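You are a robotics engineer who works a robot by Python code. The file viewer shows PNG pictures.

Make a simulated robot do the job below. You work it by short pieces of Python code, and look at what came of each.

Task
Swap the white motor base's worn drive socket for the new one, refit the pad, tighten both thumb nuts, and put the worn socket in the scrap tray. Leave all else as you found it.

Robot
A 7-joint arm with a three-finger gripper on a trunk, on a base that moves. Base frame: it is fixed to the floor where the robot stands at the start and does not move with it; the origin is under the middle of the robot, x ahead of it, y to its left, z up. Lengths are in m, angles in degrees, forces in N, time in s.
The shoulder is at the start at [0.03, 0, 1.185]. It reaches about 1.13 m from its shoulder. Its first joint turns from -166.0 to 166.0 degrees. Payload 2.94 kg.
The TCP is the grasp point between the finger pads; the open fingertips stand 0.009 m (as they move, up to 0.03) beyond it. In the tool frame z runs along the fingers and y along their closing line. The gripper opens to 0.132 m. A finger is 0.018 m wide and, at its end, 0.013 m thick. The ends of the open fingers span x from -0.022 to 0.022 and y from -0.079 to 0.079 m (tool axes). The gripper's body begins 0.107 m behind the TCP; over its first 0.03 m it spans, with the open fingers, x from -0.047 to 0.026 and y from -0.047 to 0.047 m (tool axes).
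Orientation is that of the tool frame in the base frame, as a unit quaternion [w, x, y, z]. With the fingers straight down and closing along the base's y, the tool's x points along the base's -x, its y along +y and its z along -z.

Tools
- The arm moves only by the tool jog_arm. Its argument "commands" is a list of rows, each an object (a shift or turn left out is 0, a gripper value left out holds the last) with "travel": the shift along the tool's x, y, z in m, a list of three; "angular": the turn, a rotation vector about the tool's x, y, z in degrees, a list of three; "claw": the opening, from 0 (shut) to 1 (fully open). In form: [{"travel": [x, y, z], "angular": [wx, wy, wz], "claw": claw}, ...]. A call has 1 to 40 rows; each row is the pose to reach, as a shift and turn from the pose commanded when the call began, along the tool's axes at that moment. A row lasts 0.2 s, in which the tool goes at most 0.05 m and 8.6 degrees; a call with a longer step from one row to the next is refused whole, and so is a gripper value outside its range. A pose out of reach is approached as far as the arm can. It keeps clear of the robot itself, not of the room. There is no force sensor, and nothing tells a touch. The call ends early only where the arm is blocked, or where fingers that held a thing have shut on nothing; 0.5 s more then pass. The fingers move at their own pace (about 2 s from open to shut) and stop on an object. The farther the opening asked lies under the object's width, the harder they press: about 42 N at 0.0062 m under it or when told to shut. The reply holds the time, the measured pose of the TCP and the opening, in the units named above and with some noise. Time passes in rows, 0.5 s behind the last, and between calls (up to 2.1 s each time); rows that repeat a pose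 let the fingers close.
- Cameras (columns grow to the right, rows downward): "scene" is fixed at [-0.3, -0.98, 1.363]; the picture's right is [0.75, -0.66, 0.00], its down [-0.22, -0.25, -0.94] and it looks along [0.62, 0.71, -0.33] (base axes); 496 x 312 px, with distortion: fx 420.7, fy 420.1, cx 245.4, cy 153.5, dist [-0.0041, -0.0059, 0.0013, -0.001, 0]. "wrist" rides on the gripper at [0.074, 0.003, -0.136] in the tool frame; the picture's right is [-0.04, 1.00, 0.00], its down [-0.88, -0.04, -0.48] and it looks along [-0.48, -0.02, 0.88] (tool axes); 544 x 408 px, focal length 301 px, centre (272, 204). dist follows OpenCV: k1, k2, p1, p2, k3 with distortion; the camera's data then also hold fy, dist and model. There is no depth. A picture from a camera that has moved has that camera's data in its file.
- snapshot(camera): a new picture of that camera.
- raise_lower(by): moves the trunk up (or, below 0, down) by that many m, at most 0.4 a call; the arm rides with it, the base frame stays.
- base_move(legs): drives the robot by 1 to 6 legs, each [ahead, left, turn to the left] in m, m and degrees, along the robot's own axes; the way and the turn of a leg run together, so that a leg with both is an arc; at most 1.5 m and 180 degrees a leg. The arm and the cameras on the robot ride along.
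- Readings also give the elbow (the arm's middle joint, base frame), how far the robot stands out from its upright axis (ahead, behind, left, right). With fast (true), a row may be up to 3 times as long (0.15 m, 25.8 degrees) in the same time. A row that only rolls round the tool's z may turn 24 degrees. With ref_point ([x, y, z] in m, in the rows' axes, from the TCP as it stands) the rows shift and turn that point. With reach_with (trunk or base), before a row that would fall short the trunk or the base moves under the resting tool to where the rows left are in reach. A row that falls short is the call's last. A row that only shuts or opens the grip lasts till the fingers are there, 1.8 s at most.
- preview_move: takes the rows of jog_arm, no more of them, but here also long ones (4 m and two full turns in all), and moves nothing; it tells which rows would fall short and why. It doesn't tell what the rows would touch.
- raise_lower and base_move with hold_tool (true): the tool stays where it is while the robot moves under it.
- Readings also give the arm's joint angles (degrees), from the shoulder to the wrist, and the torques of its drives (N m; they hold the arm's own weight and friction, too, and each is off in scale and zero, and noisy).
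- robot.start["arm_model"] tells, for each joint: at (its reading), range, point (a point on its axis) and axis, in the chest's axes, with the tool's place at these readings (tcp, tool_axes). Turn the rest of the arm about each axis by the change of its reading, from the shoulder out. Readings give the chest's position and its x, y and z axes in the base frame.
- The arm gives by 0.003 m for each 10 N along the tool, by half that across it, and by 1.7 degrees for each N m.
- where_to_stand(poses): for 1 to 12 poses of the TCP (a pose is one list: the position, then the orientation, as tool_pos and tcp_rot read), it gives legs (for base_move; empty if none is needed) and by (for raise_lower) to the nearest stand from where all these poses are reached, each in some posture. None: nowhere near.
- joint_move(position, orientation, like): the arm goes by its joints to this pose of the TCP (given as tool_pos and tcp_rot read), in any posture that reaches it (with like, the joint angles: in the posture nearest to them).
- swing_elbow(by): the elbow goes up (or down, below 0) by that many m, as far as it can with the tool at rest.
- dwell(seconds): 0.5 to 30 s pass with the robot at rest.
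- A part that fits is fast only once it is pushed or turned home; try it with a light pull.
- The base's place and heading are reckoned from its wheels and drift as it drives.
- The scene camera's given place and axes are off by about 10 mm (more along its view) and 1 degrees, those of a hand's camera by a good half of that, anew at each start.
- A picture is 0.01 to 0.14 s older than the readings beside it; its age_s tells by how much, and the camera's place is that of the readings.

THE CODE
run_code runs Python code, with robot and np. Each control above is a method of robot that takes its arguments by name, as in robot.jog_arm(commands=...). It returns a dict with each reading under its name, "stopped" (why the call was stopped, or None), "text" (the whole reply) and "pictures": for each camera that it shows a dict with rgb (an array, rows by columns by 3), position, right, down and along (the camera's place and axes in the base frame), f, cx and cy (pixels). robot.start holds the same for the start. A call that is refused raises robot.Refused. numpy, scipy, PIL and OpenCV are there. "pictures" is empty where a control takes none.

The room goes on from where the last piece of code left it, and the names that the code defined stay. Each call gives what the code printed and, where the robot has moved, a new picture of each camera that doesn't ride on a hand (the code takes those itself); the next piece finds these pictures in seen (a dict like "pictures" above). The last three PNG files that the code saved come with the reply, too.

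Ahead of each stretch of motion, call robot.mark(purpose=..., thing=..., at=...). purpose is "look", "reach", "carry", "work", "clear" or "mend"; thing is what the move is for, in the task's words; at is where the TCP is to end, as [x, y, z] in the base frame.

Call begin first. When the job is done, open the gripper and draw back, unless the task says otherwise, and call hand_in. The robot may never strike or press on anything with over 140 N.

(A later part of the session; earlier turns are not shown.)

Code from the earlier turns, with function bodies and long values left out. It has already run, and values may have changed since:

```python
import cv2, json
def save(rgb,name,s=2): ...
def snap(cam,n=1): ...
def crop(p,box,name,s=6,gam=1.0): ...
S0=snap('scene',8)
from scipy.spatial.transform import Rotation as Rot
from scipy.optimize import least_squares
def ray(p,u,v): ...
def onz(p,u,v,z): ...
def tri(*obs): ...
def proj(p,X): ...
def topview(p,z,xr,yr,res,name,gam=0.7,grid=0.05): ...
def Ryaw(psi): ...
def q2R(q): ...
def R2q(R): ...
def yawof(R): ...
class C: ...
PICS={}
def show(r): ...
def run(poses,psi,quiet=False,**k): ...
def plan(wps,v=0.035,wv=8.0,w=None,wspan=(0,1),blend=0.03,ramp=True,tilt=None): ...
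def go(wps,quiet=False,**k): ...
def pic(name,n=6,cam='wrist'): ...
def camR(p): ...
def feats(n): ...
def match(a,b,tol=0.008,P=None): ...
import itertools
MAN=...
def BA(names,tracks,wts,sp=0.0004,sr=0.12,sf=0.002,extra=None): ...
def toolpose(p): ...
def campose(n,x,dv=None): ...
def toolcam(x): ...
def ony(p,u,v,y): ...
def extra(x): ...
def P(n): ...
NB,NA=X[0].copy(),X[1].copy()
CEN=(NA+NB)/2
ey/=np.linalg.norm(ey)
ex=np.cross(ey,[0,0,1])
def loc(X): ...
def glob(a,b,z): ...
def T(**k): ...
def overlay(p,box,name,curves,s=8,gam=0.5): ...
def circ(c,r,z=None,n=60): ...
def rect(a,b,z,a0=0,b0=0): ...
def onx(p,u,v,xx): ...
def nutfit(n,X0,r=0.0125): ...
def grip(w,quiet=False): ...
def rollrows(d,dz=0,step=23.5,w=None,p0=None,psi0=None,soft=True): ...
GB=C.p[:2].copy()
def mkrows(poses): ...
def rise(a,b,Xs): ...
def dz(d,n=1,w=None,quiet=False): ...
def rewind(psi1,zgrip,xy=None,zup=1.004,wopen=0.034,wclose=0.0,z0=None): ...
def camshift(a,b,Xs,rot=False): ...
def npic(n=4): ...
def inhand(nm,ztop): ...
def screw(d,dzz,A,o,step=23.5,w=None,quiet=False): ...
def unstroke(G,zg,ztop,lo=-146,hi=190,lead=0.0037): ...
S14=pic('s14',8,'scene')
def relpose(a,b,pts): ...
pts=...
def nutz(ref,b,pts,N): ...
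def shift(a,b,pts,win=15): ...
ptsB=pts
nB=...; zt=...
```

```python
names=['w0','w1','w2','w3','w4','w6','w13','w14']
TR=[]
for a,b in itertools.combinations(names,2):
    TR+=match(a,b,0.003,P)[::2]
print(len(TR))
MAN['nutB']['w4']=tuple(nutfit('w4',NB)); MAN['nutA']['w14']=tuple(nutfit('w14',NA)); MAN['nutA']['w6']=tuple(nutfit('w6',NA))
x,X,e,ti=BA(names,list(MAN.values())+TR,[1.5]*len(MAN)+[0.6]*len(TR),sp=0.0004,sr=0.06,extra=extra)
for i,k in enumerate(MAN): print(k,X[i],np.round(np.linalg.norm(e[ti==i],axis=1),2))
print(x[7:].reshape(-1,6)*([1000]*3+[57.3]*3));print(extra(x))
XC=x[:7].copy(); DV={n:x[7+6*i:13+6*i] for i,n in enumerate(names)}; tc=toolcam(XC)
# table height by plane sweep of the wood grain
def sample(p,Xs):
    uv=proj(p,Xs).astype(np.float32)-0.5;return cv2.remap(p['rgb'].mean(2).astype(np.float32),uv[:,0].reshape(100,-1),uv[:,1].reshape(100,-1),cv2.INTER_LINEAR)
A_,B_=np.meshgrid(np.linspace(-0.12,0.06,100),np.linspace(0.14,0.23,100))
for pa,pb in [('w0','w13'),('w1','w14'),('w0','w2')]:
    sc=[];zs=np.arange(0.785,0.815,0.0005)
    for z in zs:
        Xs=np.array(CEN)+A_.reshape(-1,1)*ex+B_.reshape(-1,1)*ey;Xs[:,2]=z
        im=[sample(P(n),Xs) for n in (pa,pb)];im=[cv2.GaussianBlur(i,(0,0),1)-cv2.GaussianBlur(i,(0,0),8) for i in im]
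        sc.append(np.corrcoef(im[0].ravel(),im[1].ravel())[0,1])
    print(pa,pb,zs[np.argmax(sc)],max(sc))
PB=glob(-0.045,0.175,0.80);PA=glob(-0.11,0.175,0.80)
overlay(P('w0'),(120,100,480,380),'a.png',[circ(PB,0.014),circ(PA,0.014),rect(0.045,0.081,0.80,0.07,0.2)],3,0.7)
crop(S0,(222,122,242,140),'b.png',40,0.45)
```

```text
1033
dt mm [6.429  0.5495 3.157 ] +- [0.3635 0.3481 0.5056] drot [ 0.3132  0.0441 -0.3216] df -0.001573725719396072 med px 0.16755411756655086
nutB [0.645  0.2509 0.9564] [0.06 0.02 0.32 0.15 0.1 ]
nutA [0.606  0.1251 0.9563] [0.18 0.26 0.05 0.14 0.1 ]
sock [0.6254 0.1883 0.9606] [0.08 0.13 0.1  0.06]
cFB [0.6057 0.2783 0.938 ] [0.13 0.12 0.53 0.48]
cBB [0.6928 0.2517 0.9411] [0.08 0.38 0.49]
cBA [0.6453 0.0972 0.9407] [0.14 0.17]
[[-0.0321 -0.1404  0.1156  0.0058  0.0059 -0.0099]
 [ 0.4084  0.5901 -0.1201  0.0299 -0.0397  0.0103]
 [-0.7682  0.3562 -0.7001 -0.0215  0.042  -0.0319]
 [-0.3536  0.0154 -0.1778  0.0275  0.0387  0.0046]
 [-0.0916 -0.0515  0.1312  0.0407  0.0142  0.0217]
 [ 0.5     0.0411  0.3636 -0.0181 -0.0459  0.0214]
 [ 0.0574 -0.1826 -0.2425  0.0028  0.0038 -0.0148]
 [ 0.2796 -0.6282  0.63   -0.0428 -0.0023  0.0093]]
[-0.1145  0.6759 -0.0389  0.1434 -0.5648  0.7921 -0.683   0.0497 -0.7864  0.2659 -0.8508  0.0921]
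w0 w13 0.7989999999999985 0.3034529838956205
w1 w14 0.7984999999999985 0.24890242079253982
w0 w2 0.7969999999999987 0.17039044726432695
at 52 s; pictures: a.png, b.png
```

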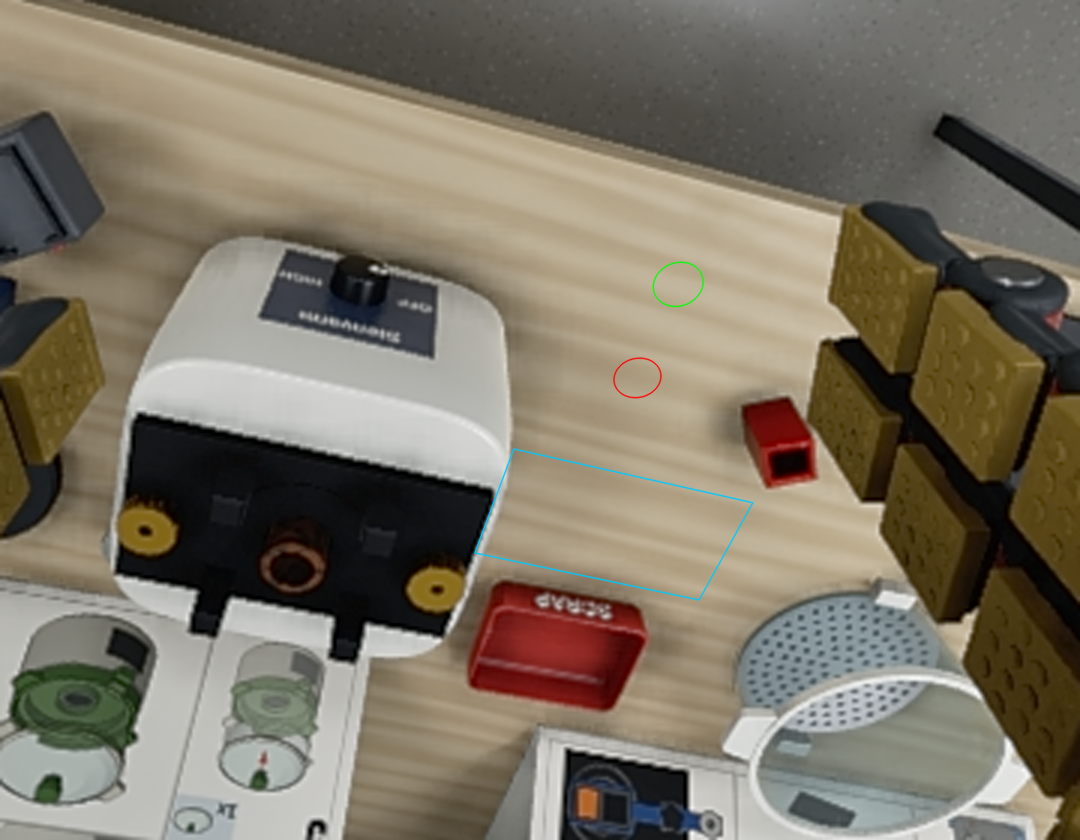

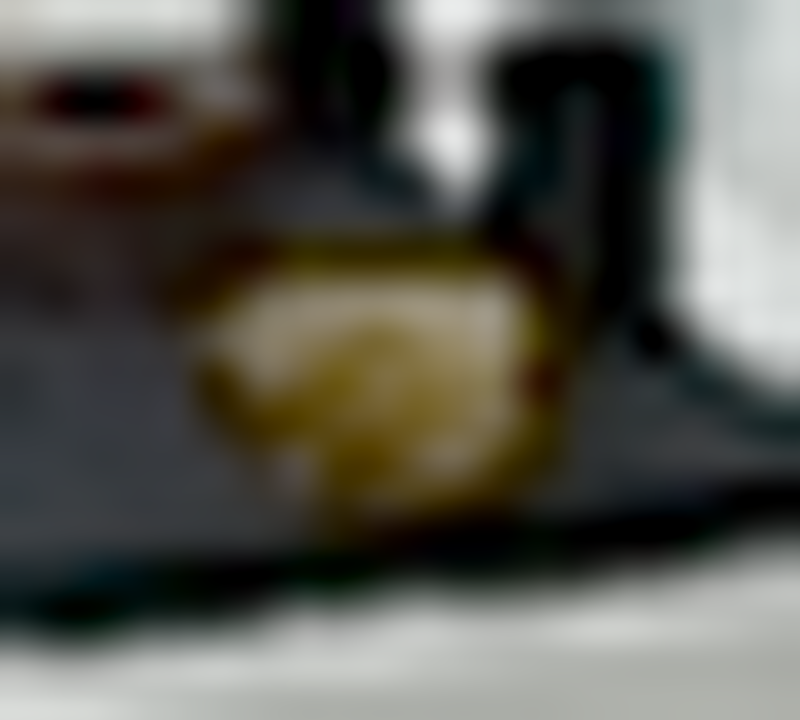

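```python
NB,NA=X[0].copy(),X[1].copy(); SK=X[2].copy(); CEN=(NA+NB)/2; ey=(NB-NA);ey[2]=0;ey/=np.linalg.norm(ey);ex=np.cross(ey,[0,0,1]);PHI=np.degrees(np.arctan2(ex[1],ex[0]));print(PHI)
ZT=0.798
PB=glob(-0.04,0.175,ZT);PA=glob(-0.105,0.175,ZT)
def go(wps,quiet=False,tail=[],**k):
    ps=plan(wps,**k)
    for d,w in tail: ps.append((ps[-1][0]+[0,0,d],ps[-1][1],w))
    assert len(ps)<=40,len(ps)
    try: return run(ps,wps[-1][1],quiet)
    except robot.Refused as e_:
        print('refused:',e_); return run(ps,wps[-1][1],quiet,fast=True)
def xyz(p,z): return np.r_[p[0],p[1],z]
def mark(pu,th,at): robot.mark(purpose=pu,thing=th,at=[float(v) for v in at])
mark('carry','thumb nut',xyz(PB,0.834))
go([(xyz(C.p,1.025),188),(xyz(PB,1.0),70),(xyz(PB,0.88),-17),(xyz(PB,0.842),-17)],wv=20,blend=0.025)
a=npic();print(a,toolpose(PICS[a])[0]);crop(PICS[a],(0,0,544,408),'a.png',2,0.7)
```

```text
-17.229978987083694
refused: row 2 steps farther than a row can; nothing moved
t 55.5 pos [0.6412, 0.3647, 0.8439] err mm [ 2.1 -2.3  1.9] psi -17 rot err [0.03 0.23 0.2 ] w 0.0253 stop None
   q [-30.8, 43.9, 27.3, 63.3, 0.4, 45.1, 47.3] tau [0.64, -36.71, -22.19, -10.09, 0.2, -0.31, -0.12]
w17 [0.641  0.3649 0.8445]
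at 56 s; pictures: scene, a.png
```

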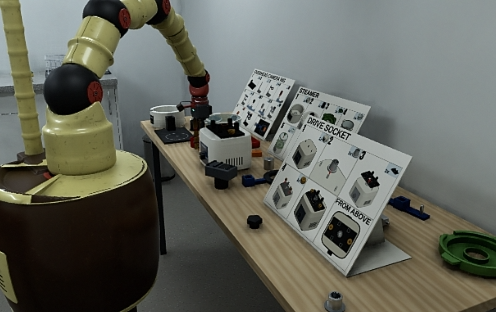

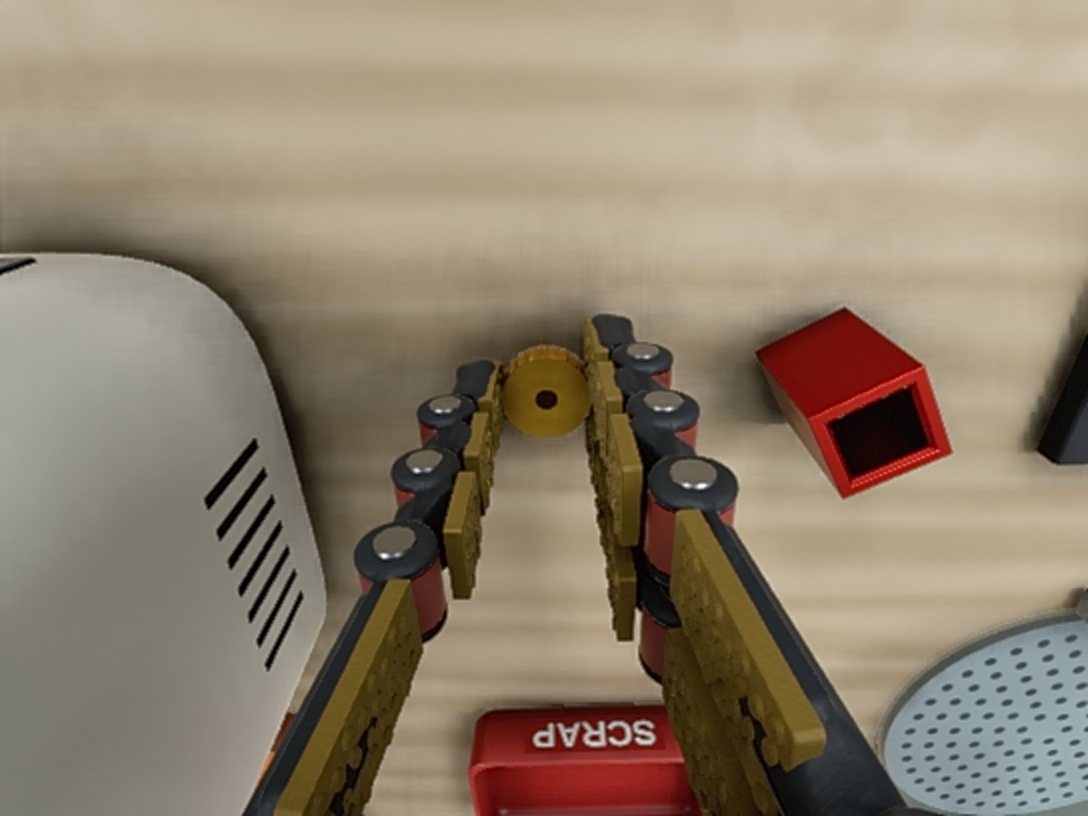

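```python
print(T(w17=(845/2,307/2),w14=(190/2,183/2)),T(w17=(755/2,353/2),w14=(190/2,183/2)))
run([(C.p-[0,0,d],C.R.copy(),None) for d in (0.006,0.010,0.012)],C.psi)
b=npic();print(b,toolpose(PICS[b])[0],nutfit(b,toolpose(PICS[b])[0]-[0,0,0.0205]))
```

```text
(array([0.6551, 0.4534, 0.783 ]), [0.0116, 0.0116]) (array([0.6576, 0.4304, 0.8011]), [0.0003, 0.0003])
t 56.3 pos [0.6392, 0.3659, 0.8335] err mm [ 0.1 -1.1  3.5] psi -17 rot err [0.03 0.23 0.2 ] w 0.0253 stop None
   q [-30.9, 44.8, 27.5, 62.9, 0.3, 44.4, 47.3] tau [-0.61, -34.79, -20.43, -9.06, 0.33, -0.16, -0.01]
w18 [0.6396 0.366  0.8339] [273.2919 199.8819]
at 56 s; pictures: scene
```

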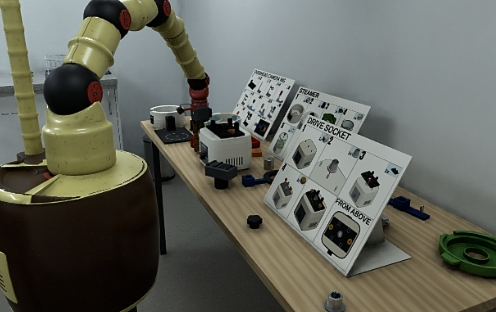

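```python
PBcmd=C.p.copy()
mark('clear','thumb nut',xyz(PB,0.88))
run([(C.p+[0,0,0.001],C.R.copy(),0.036)]*3+[(C.p+[0,0,0.001],C.R.copy(),0.036)],C.psi,True)
mark('reach','second thumb nut',xyz(NA,0.977))
GA=NA[:2]-[-0.0008,-0.0004]
go([(xyz(PB,0.87),-17),(xyz(PB,1.03),-55),(xyz(GA,1.022),-140),(xyz(GA,1.0045),-156)],wv=8.4,blend=0.04)
a=npic(6);uv,o=inhand(a,NA[2]);print(a,uv,o,toolpose(PICS[a])[0],onz(P(a),*uv,NA[2]));crop(PICS[a],(0,0,544,408),'a.png',2,0.55)
```

```text
t 62.2 pos [0.6046, 0.1252, 1.006] err mm [-2.2 -0.3  1.5] psi -156 rot err [-0.02  0.11  0.13] w 0.0358 stop None
   q [-12.2, 15.6, 30.4, 86.4, 0.0, 47.4, 168.0] tau [1.65, -26.99, -21.12, -11.86, -0.04, -0.25, -0.1]
w19 [273.4231 179.0774] [0.0006 0.0009 0.05  ] [0.6045 0.1252 1.0064] [0.6054 0.1246 0.9563]
at 62 s; pictures: scene, a.png
```

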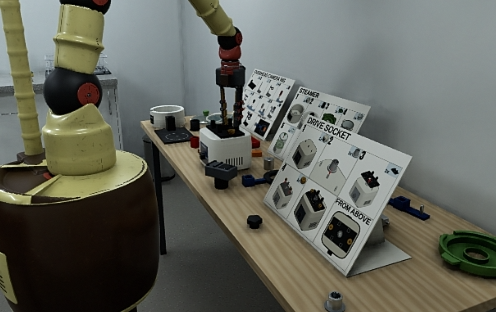

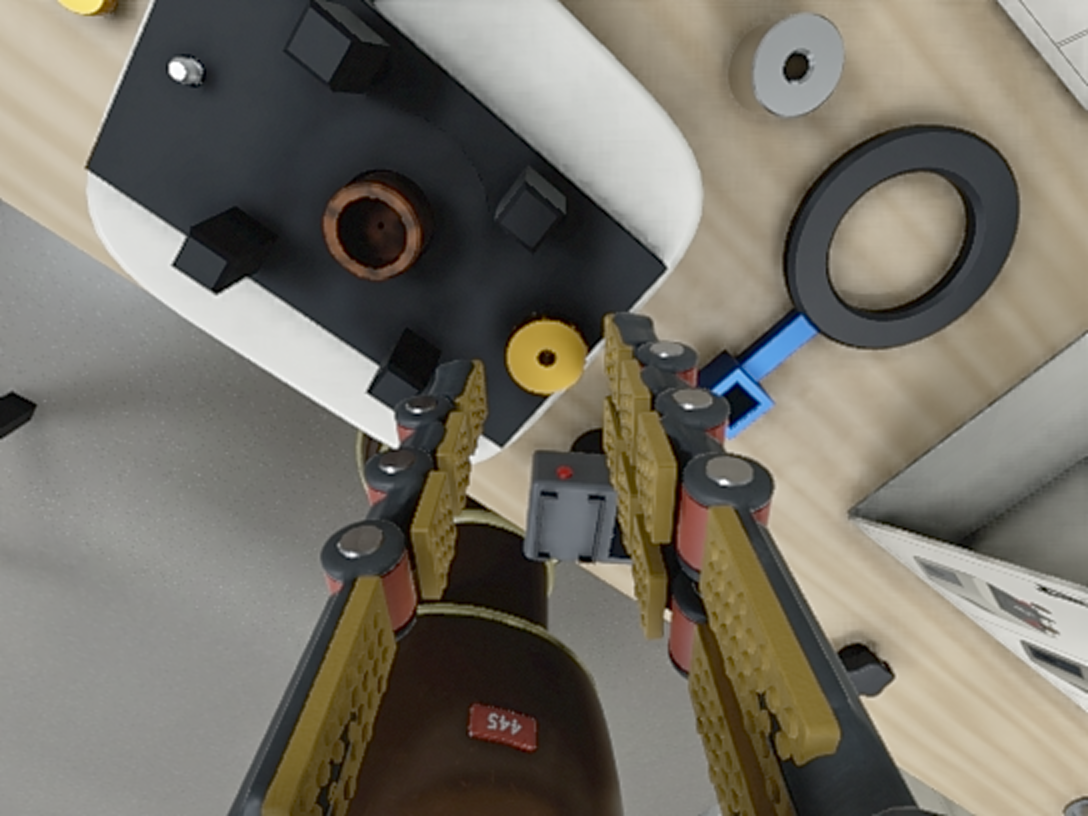

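```python
GA=GA+[0.0005,-0.0003]
go([(xyz(GA,0.9757),-156)],v=0.015,tail=[(0,0.0)])
a=npic();uv,o=inhand(a,NA[2]);print(a,uv,o,toolpose(PICS[a])[0])
mark('work','second thumb nut',xyz(NA,0.985))
ps=rollrows(15,step=7.5,soft=False)+rollrows(321,dz=0.001,psi0=C.psi+15)
run([(np.r_[GA-(R@np.r_[o[:2],0])[:2],p[2]],R,w) for p,R,w in ps],180)
refA=npic();print(refA,inhand(refA,NA[2]+0.001),toolpose(PICS[refA])[0]);crop(PICS[refA],(0,0,544,408),'a.png',2,0.55)
```

```text
t 64.3 pos [0.6059, 0.124, 0.978] err mm [-1.4 -1.2  2.3] psi -156 rot err [0.09 0.14 0.13] w 0.0253 stop None
   q [-12.1, 17.5, 31.6, 86.1, 0.1, 44.8, 167.8] tau [2.16, -29.54, -20.48, -10.7, -0.58, -0.4, -0.18]
w20 [274.4525 199.2341] [0.0005 0.0015 0.0213] [0.6054 0.1248 0.9776]
t 68.1 pos [0.6056, 0.1263, 0.9791] err mm [-1.2 -0.4  2.4] psi 180 rot err [-0.11  0.    0.11] w 0.0253 stop None
   q [-12.2, 17.2, 31.7, 86.2, -0.1, 44.6, -167.8] tau [-0.96, -29.27, -19.36, -10.08, 0.24, 0.18, -0.1]
w21 (array([273.297 , 199.8673]), array([-0.    ,  0.0008,  0.0215])) [0.6056 0.1263 0.9788]
at 68 s; pictures: scene, a.png
```

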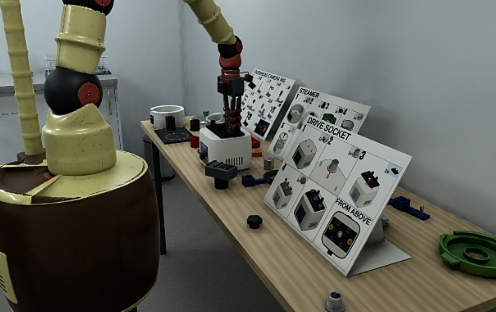

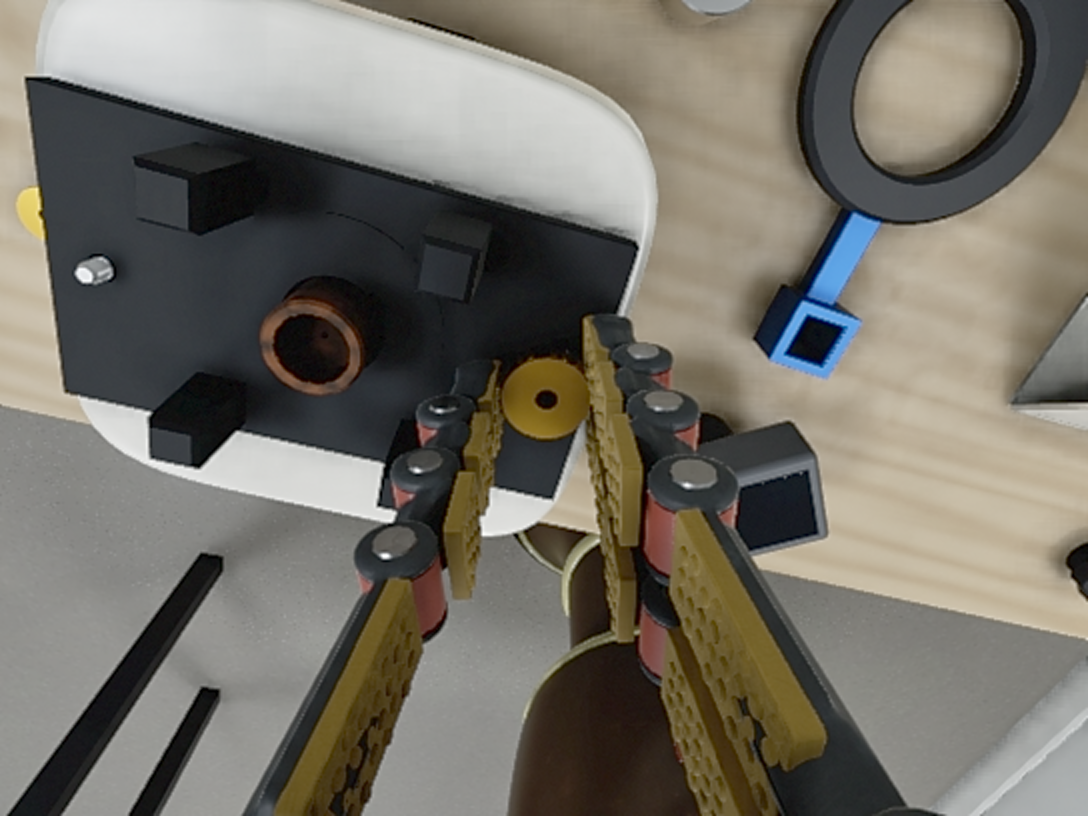

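```python
ptsA=[(26,78,0.941),(637,244,0.941),(552,498,0.941),(64,392,0.941),(198,466,0.966),(150,456,0.971),(827,377,0.828),(210,555,0),(210,690,0),(794,422,0.86)]
O0=np.array([0.0002,0.0005,0])
def unstroke(G,zg,ztop,lo=-146,hi=190,lead=0.0037):
    rewind(lo,zg,xy=G-(Ryaw(lo)@O0)[:2],z0=zg,zup=1.003); a=npic(); uv,o=inhand(a,ztop);za=toolpose(PICS[a])[0];print(a,uv,o,za)
    screw(hi-lo,lead,G,(o+O0)/2); b=npic();zb=toolpose(PICS[b])[0];print(b,inhand(b,ztop+zb[2]-za[2]),zb,'rise',(zb-za)[2]*1000,'lag',(zb[2]-C.p[2])*1000)
    crop(PICS[b],(180,100,370,300),'a.png',4,0.45);return b
zt,_=nutz(refA,refA,ptsA,NA);print(zt);zoff=NA[2]+0.00093-zt;zt+=zoff
GA=GA+[0,-0.0003]
for k in range(4):
    b=unstroke(GA,zt+0.0187,zt,lo=-156,hi=180,lead=0.0012 if k<3 else 0.0038)
    z,e_=nutz(refA,b,ptsA,NA);z+=zoff;print('stroke',k+2,'nut z',z,'rise',(z-zt)*1000,np.round(e_,2))
    odd=z-zt>0.002 or z-zt<0.0002; zt=z
    if odd or C.last['stopped']: break
```

```text
0.9580759828044734
t 74.7 pos [0.6051, 0.126, 0.9786] err mm [-1.8  0.7  2.6] psi -156 rot err [ 0.09  0.14 -0.1 ] w 0.0253 stop None
   q [-12.0, 17.2, 31.7, 86.3, 0.3, 44.5, 167.9] tau [2.3, -28.22, -20.53, -10.5, -0.24, 0.09, -0.15]
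w22 [274.6326 199.1156] [0.0007 0.0016 0.0211] [0.6045 0.1259 0.9783]
t 78.4 pos [0.6053, 0.1262, 0.9795] err mm [-1.5  0.2  2.3] psi 180 rot err [0.   0.11 0.11] w 0.0253 stop None
   q [-12.0, 17.2, 31.7, 86.2, 0.3, 44.7, -168.2] tau [2.29, -27.97, -19.98, -9.45, -0.34, 0.16, -0.16]
w23 (array([273.0259, 199.9045]), array([0.0002, 0.0006, 0.0211])) [0.6056 0.1262 0.9792] rise 0.9004808651504881 lag 2.0679629329490856
stroke 2 nut z 0.9581819459826781 rise 0.9290347424101286 [0.03 0.07 0.06 0.04 0.11 0.1  0.05 0.08 0.05 0.16]
t 84.9 pos [0.6058, 0.1251, 0.978] err mm [-1.1 -0.2  1.1] psi -156 rot err [-0.07  0.34 -0.1 ] w 0.0253 stop None
   q [-12.1, 17.4, 31.5, 86.1, 0.1, 45.0, 168.1] tau [0.79, -27.88, -20.61, -9.79, 0.35, -0.01, -0.12]
w24 [273.2353 199.5675] [0.001  0.0008 0.0199] [0.6059 0.1253 0.9781]
t 88.6 pos [0.6068, 0.1243, 0.9785] err mm [ 0.1 -1.3  0.4] psi 180 rot err [0.11 0.11 0.  ] w 0.0253 stop None
   q [-12.0, 17.1, 31.7, 86.3, 0.3, 44.7, -168.2] tau [0.69, -28.76, -20.37, -9.16, -0.01, 0.48, -0.07]
w25 (array([272.2729, 200.0301]), array([0.0007, 0.0002, 0.0199])) [0.6059 0.125  0.9793] rise 1.1348218001682175 lag 1.1777171224556238
stroke 3 nut z 0.9591327424321048 rise 0.9507964494266385 [0.06 0.05 0.07 0.07 0.17 0.17 0.15 0.07 0.06 0.13]
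t 94.8 pos [0.6058, 0.1253, 0.9798] err mm [-1.1  0.   2. ] psi -156 rot err [ 0.34  0.07 -0.1 ] w 0.0256 stop None
   q [-11.9, 17.1, 31.7, 86.3, 0.7, 44.6, 167.5] tau [2.09, -28.31, -21.03, -10.53, -0.45, -0.2, -0.1]
w26 [274.5993 198.7884] [0.0012 0.0016 0.0204] [0.6059 0.1254 0.9796]
t 98.5 pos [0.606, 0.126, 0.9799] err mm [-0.6  0.   0.9] psi 180 rot err [0.   0.34 0.11] w 0.0256 stop None
   q [-12.0, 17.1, 31.6, 86.2, 0.3, 45.0, -168.3] tau [2.13, -30.47, -21.26, -10.85, -0.35, 0.23, -0.26]
w27 (array([273.1022, 199.5627]), array([0.0007, 0.0007, 0.0204])) [0.6058 0.1257 0.9804] rise 0.8244219298711997 lag 1.3511200266289602
stroke 4 nut z 0.9600840090332946 rise 0.9512666011898263 [0.09 0.02 0.04 0.04 0.08 0.24 0.06 0.01 0.09 0.04]
t 104.8 pos [0.606, 0.1244, 0.9807] err mm [-0.9 -0.9  1.9] psi -156 rot err [0.06 0.25 0.01] w 0.0256 stop None
   q [-12.0, 17.2, 31.5, 86.1, 0.2, 45.1, 167.9] tau [1.3, -27.48, -21.7, -11.24, -0.11, -0.14, -0.19]
w28 [274.4638 198.4827] [0.0014 0.0015 0.0204] [0.6052 0.1254 0.9804]
t 108.4 pos [0.6038, 0.1256, 0.984] err mm [-2.7 -0.3  1.4] psi 180 rot err [-0.   -0.23  0.  ] w 0.0256 stop None
   q [-12.1, 16.5, 31.7, 86.5, 0.2, 44.8, -168.1] tau [0.95, -28.56, -20.45, -9.92, 0.09, -0.18, -0.11]
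w29 (array([272.9977, 199.295 ]), array([0.0009, 0.0007, 0.0204])) [0.6041 0.1253 0.9844] rise 3.9171960531767525 lag 1.7811006710577448
stroke 5 nut z 0.9640989908015458 rise 4.0149817682512134 [0.07 0.06 0.14 0.09 0.37 0.62 0.06 0.12 0.06 0.23]
at 108 s; pictures: scene, a.png
```

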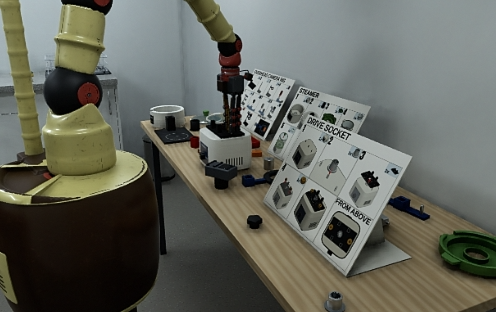

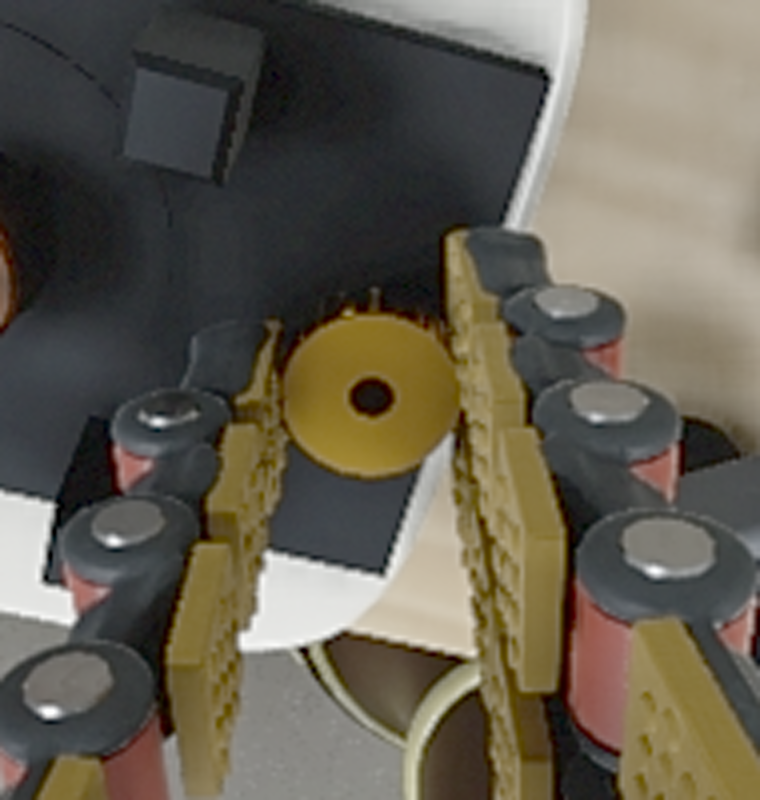

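```python
mark('carry','second thumb nut',xyz(PA,0.834))
go([(xyz(C.p,1.04),176),(xyz(PA,1.025),62),(xyz(PA,0.87),29),(xyz(PA,0.84),29)],wv=8.4,blend=0.03,tail=[(-0.006,None),(-0.0035,None)])
a=npic();print(a,toolpose(PICS[a])[0],nutfit(a,toolpose(PICS[a])[0]-[0,0,0.0205]));crop(PICS[a],(0,0,544,408),'a.png',2,0.7)
# pad geometry from earlier pictures
def L(**k):
    X_,e_=T(**{n:(u/2,v/2) for n,(u,v) in k.items()});return loc(X_),e_
print('stud B top',L(w19=(180,69),w21=(86,273)))
print('FB top outer',L(w19=(173,264),w21=(150,457)))
print('FB top inner',L(w19=(230,262),w21=(194,436)))
print('BB foot inner',L(w19=(367,93),w21=(252,211)))
print('BA top outer',L(w19=(558,215),w21=(472,256)))
def post(sa,sb,h,z): return rect(h,h,z,sa*0.034,sb*0.032)
cv2_=[post(sa,sb,0.007,z) for sa in(1,-1) for sb in(1,-1) for z in(0.941,0.966)]+[rect(0.045,0.081,0.941)]
overlay(P('w21'),(0,20,340,280),'b.png',cv2_,4,0.45)
```

```text
t 113.5 pos [0.5757, 0.3849, 0.8331] err mm [-1.3 -1.4  2.6] psi 29 rot err [ 0.14 -0.08  0.07] w 0.0256 stop None
   q [-35.1, 38.5, 31.5, 70.3, 0.0, 39.2, 6.0] tau [0.01, -35.1, -21.49, -9.8, 0.18, -0.08, -0.18]
w30 [0.576  0.3852 0.8335] [273.7592 199.0083]
stud B top (array([0.0015, 0.0638, 0.9526]), [0.0002, 0.0002])
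FB top outer (array([-0.0384,  0.0372,  0.9735]), [0.0002, 0.0002])
FB top inner (array([-0.027 ,  0.0247,  0.975 ]), [0.0001, 0.0001])
BB foot inner (array([0.0284, 0.0223, 0.9493]), [0.0006, 0.0006])
BA top outer (array([ 0.0401, -0.0371,  0.9768]), [0.0001, 0.0001])
at 114 s; pictures: scene, a.png, b.png
```

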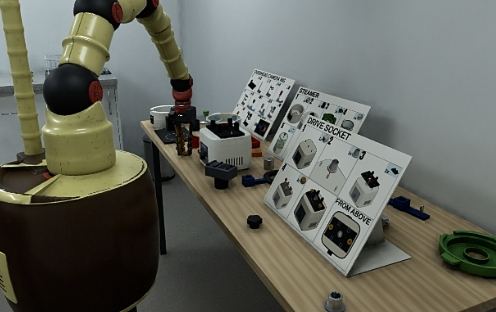

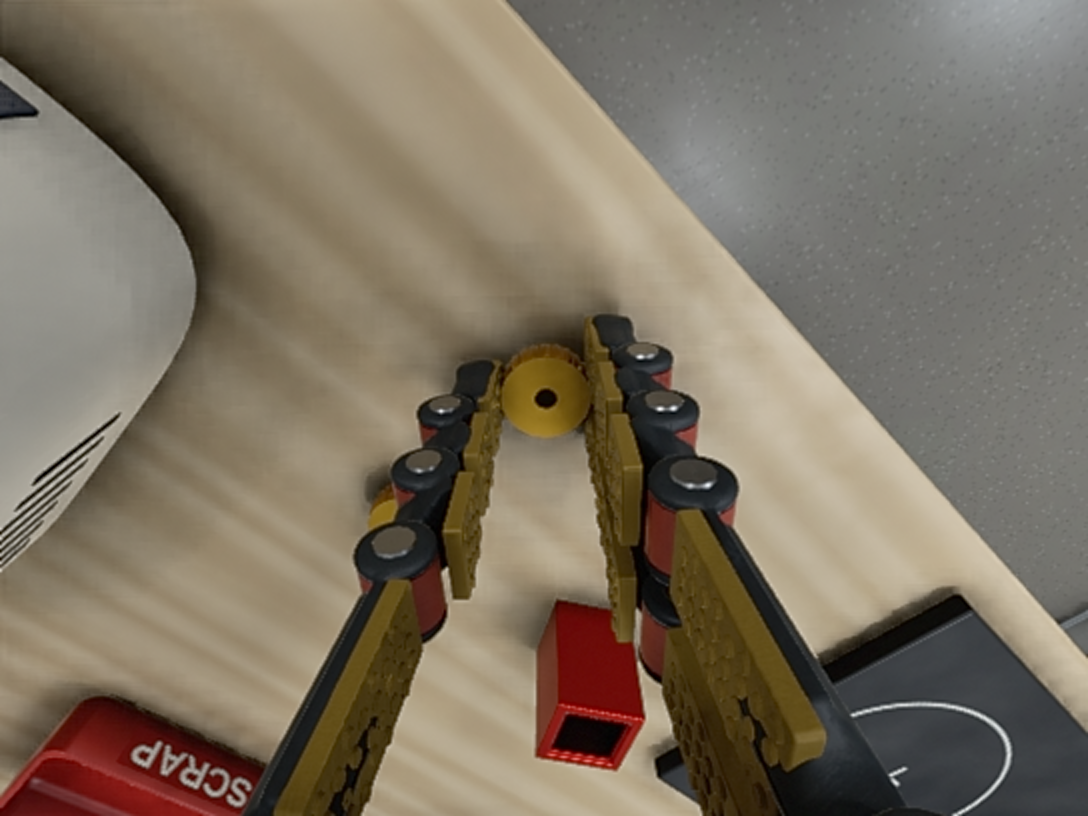

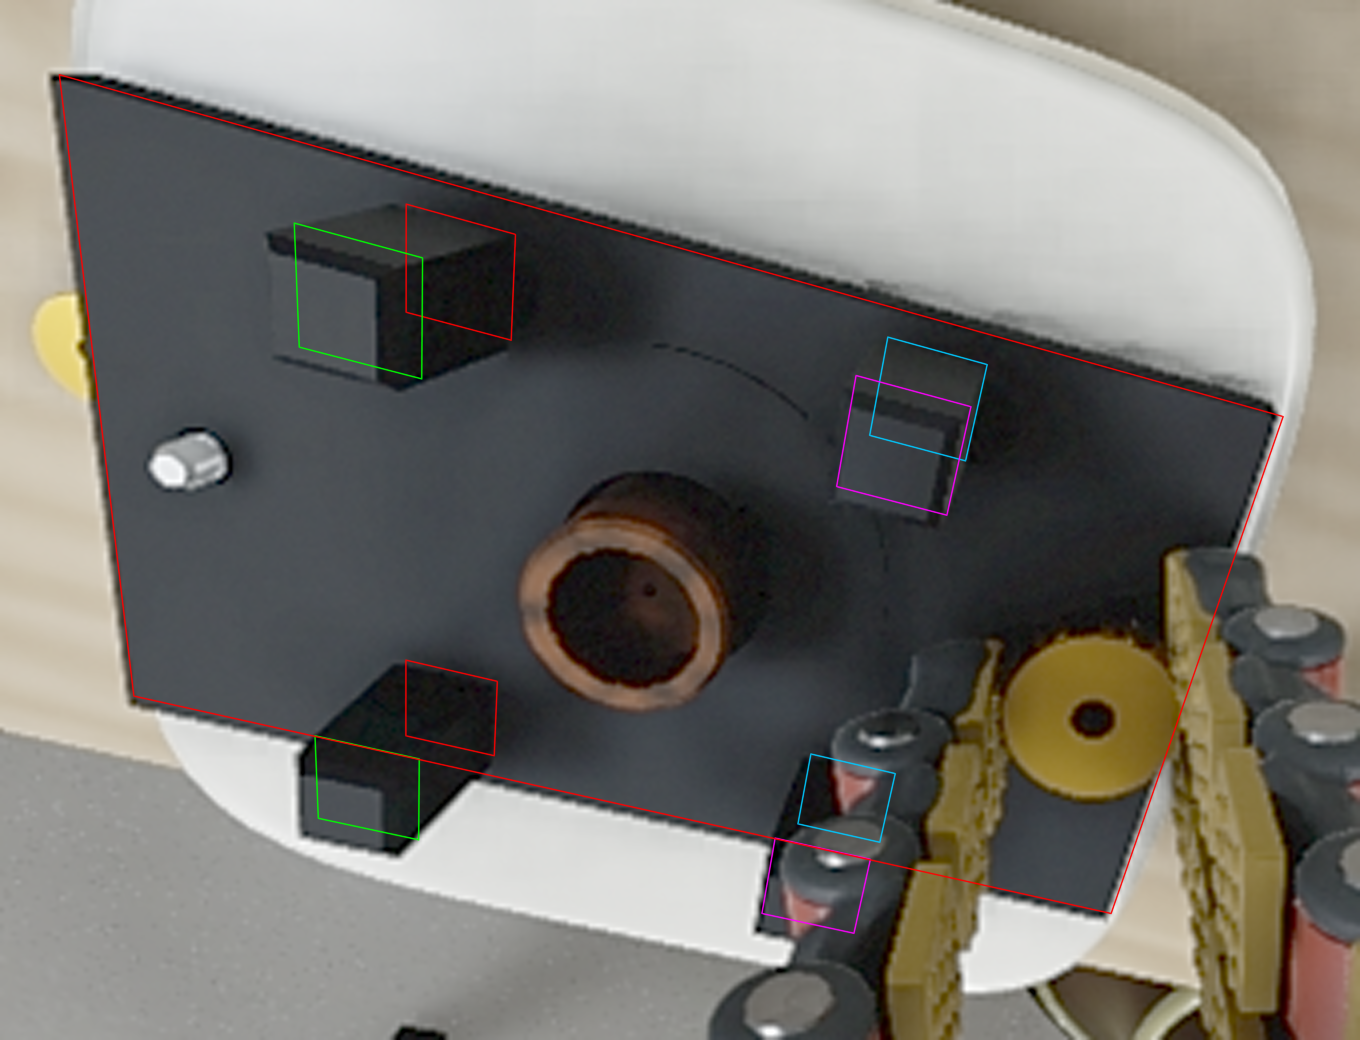

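```python
PAcmd=C.p.copy()
mark('clear','second thumb nut',xyz(PA,0.88))
run([(C.p+[0,0,0.0005],C.R.copy(),0.036)]*3,C.psi,True)
PSP=PHI+46.4
GP=CEN[:2]-np.array([-0.001,-0.0004])-0.0018*Ryaw(PSP)[:2,1]
mark('reach','pad',xyz(CEN,0.9665))
go([(xyz(PA,1.025),PSP),(xyz(GP,1.025),PSP),(xyz(GP,1.0),PSP)],blend=0.05,w=0.126,wspan=(0.2,1))
a=npic(6);print(a,toolpose(PICS[a])[0]);overlay(P(a),(0,0,544,408),'a.png',cv2_,2,0.5);crop(PICS[a],(130,60,420,320),'b.png',4,0.45)
```

```text
t 117.8 pos [0.6256, 0.1855, 1.0023] err mm [-1.8 -1.3  2.3] psi 29.2 rot err [0.11 0.03 0.01] w 0.1262 stop None
   q [-17.2, 20.3, 28.7, 81.0, 0.2, 49.6, -12.2] tau [0.83, -29.41, -20.6, -10.35, 0.01, -0.1, -0.2]
w31 [0.6259 0.1863 1.0026]
at 118 s; pictures: scene, a.png, b.png
```

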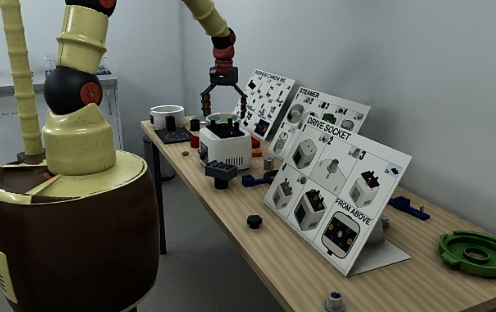

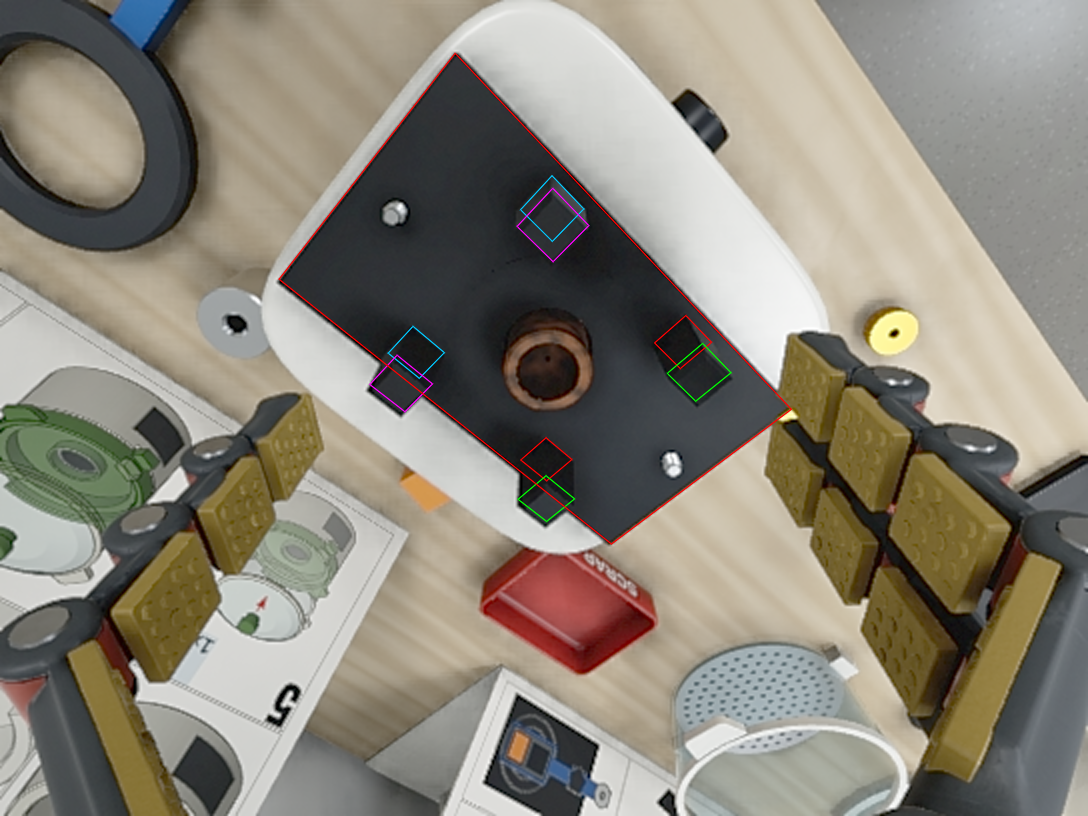

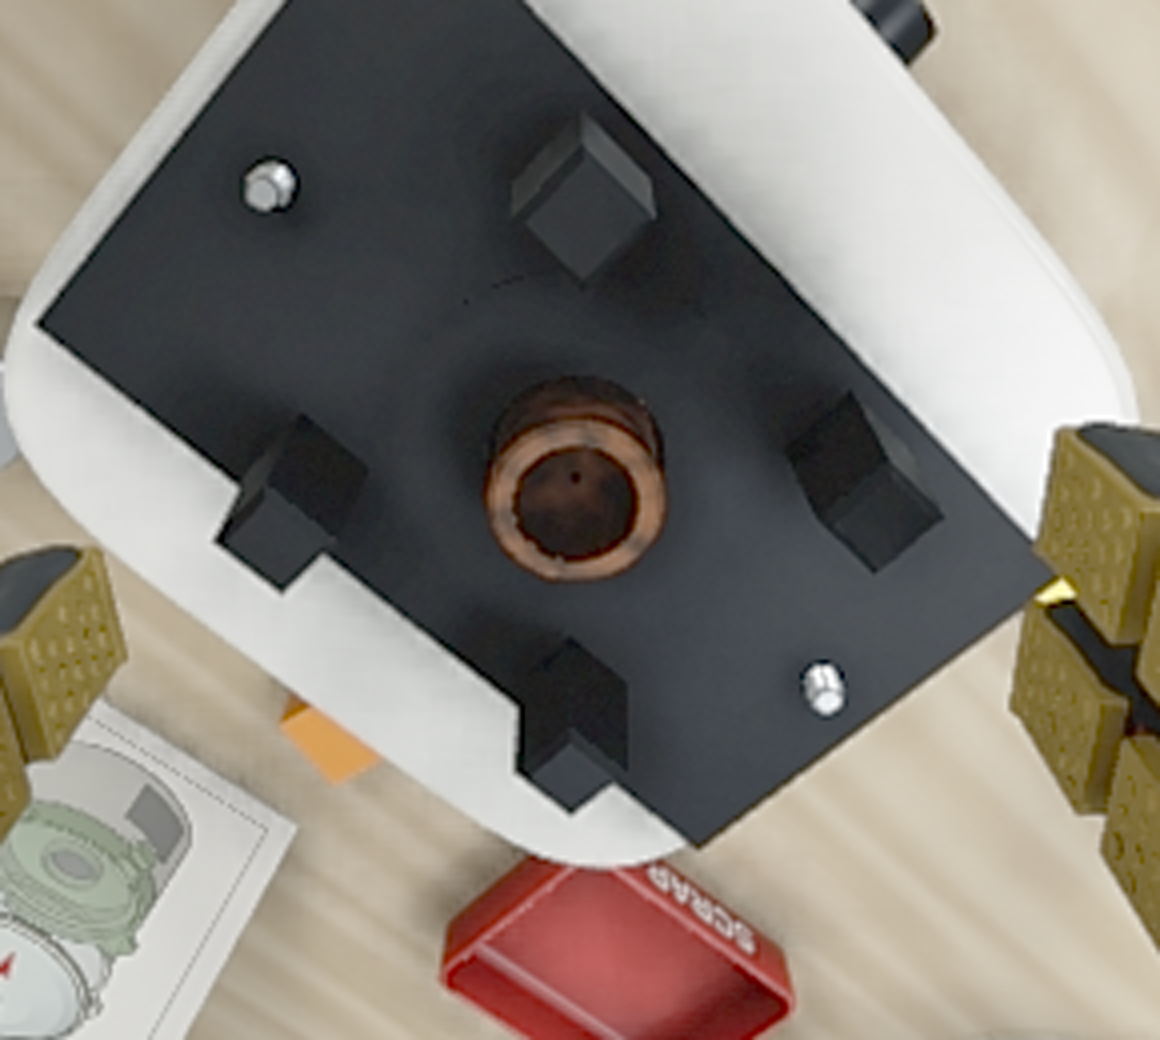

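```python
go([(xyz(GP,0.9652),PSP)],v=0.016,tail=[(0,0.103),(0,0.103)])
PADREF=npic(10);print(PADREF,toolpose(PICS[PADREF])[0]);crop(PICS[PADREF],(0,0,544,408),'a.png',2,0.5)
```

```text
t 120.8 pos [0.6255, 0.185, 0.9673] err mm [-1.9 -1.8  2.1] psi 29.2 rot err [ 0.08  0.14 -0.1 ] w 0.1097 stop None
   q [-17.2, 22.5, 30.2, 80.7, 0.1, 46.3, -11.9] tau [-0.08, -28.97, -20.35, -10.18, 0.28, -0.23, -0.02]
w32 [0.626  0.1861 0.9673]
at 121 s; pictures: scene, a.png
```

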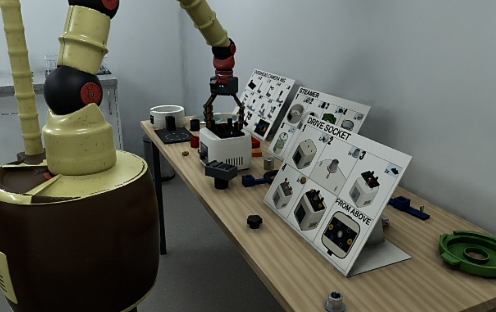

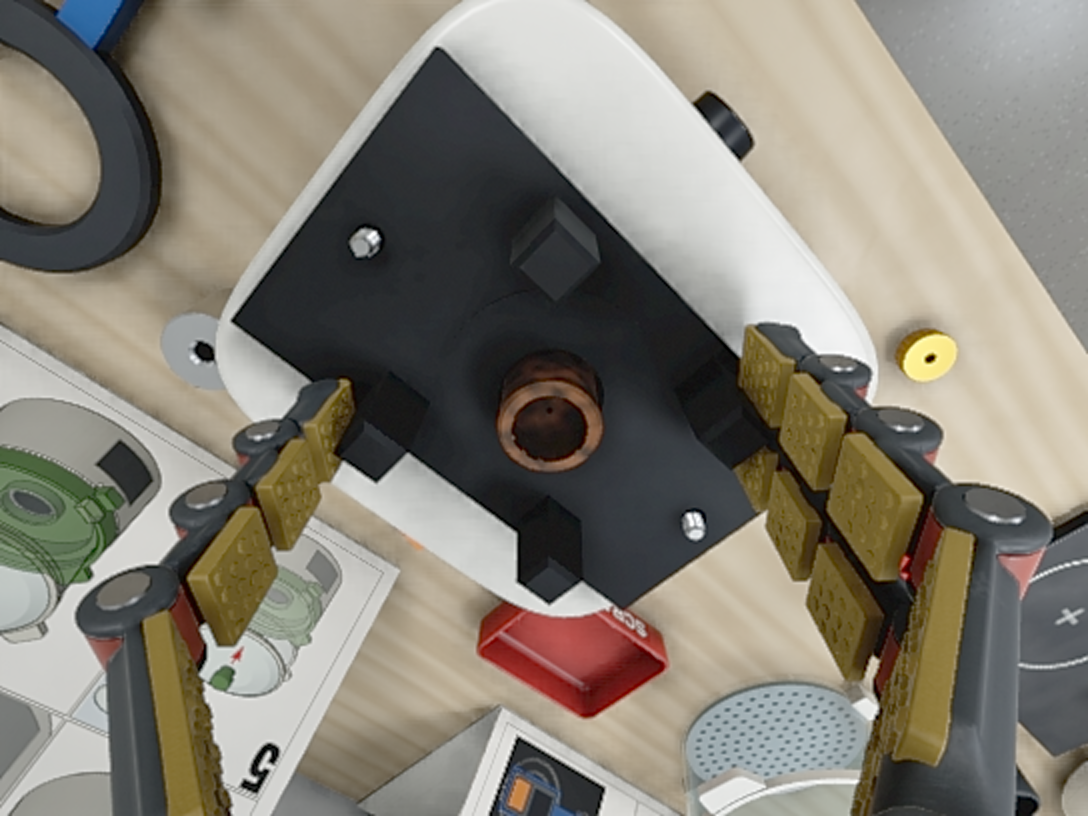

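```python
PP=glob(0.068,0.2,ZT)
mark('carry','pad',xyz(PP,0.83))
run([(C.p+[0,0,d],C.R.copy(),None) for d in (0.002,0.006,0.012,0.018,0.021)],C.psi)
PADUP=npic(10);print(PADUP,toolpose(PICS[PADUP])[0]);crop(PICS[PADUP],(0,0,544,408),'a.png',2,0.5);crop(pic('s33',8,'scene'),(190,85,270,150),'c.png',14,0.5)
```

```text
t 122.2 pos [0.6258, 0.1862, 0.9889] err mm [-1.6 -0.6  2.7] psi 29.2 rot err [ 0.05  0.25 -0.1 ] w 0.1097 stop None
   q [-17.2, 21.4, 29.3, 80.7, 0.1, 48.5, -12.0] tau [0.78, -30.7, -21.89, -12.45, 0.08, 0.04, -0.03]
w33 [0.6265 0.1866 0.9883]
at 122 s; pictures: scene, a.png, c.png
```

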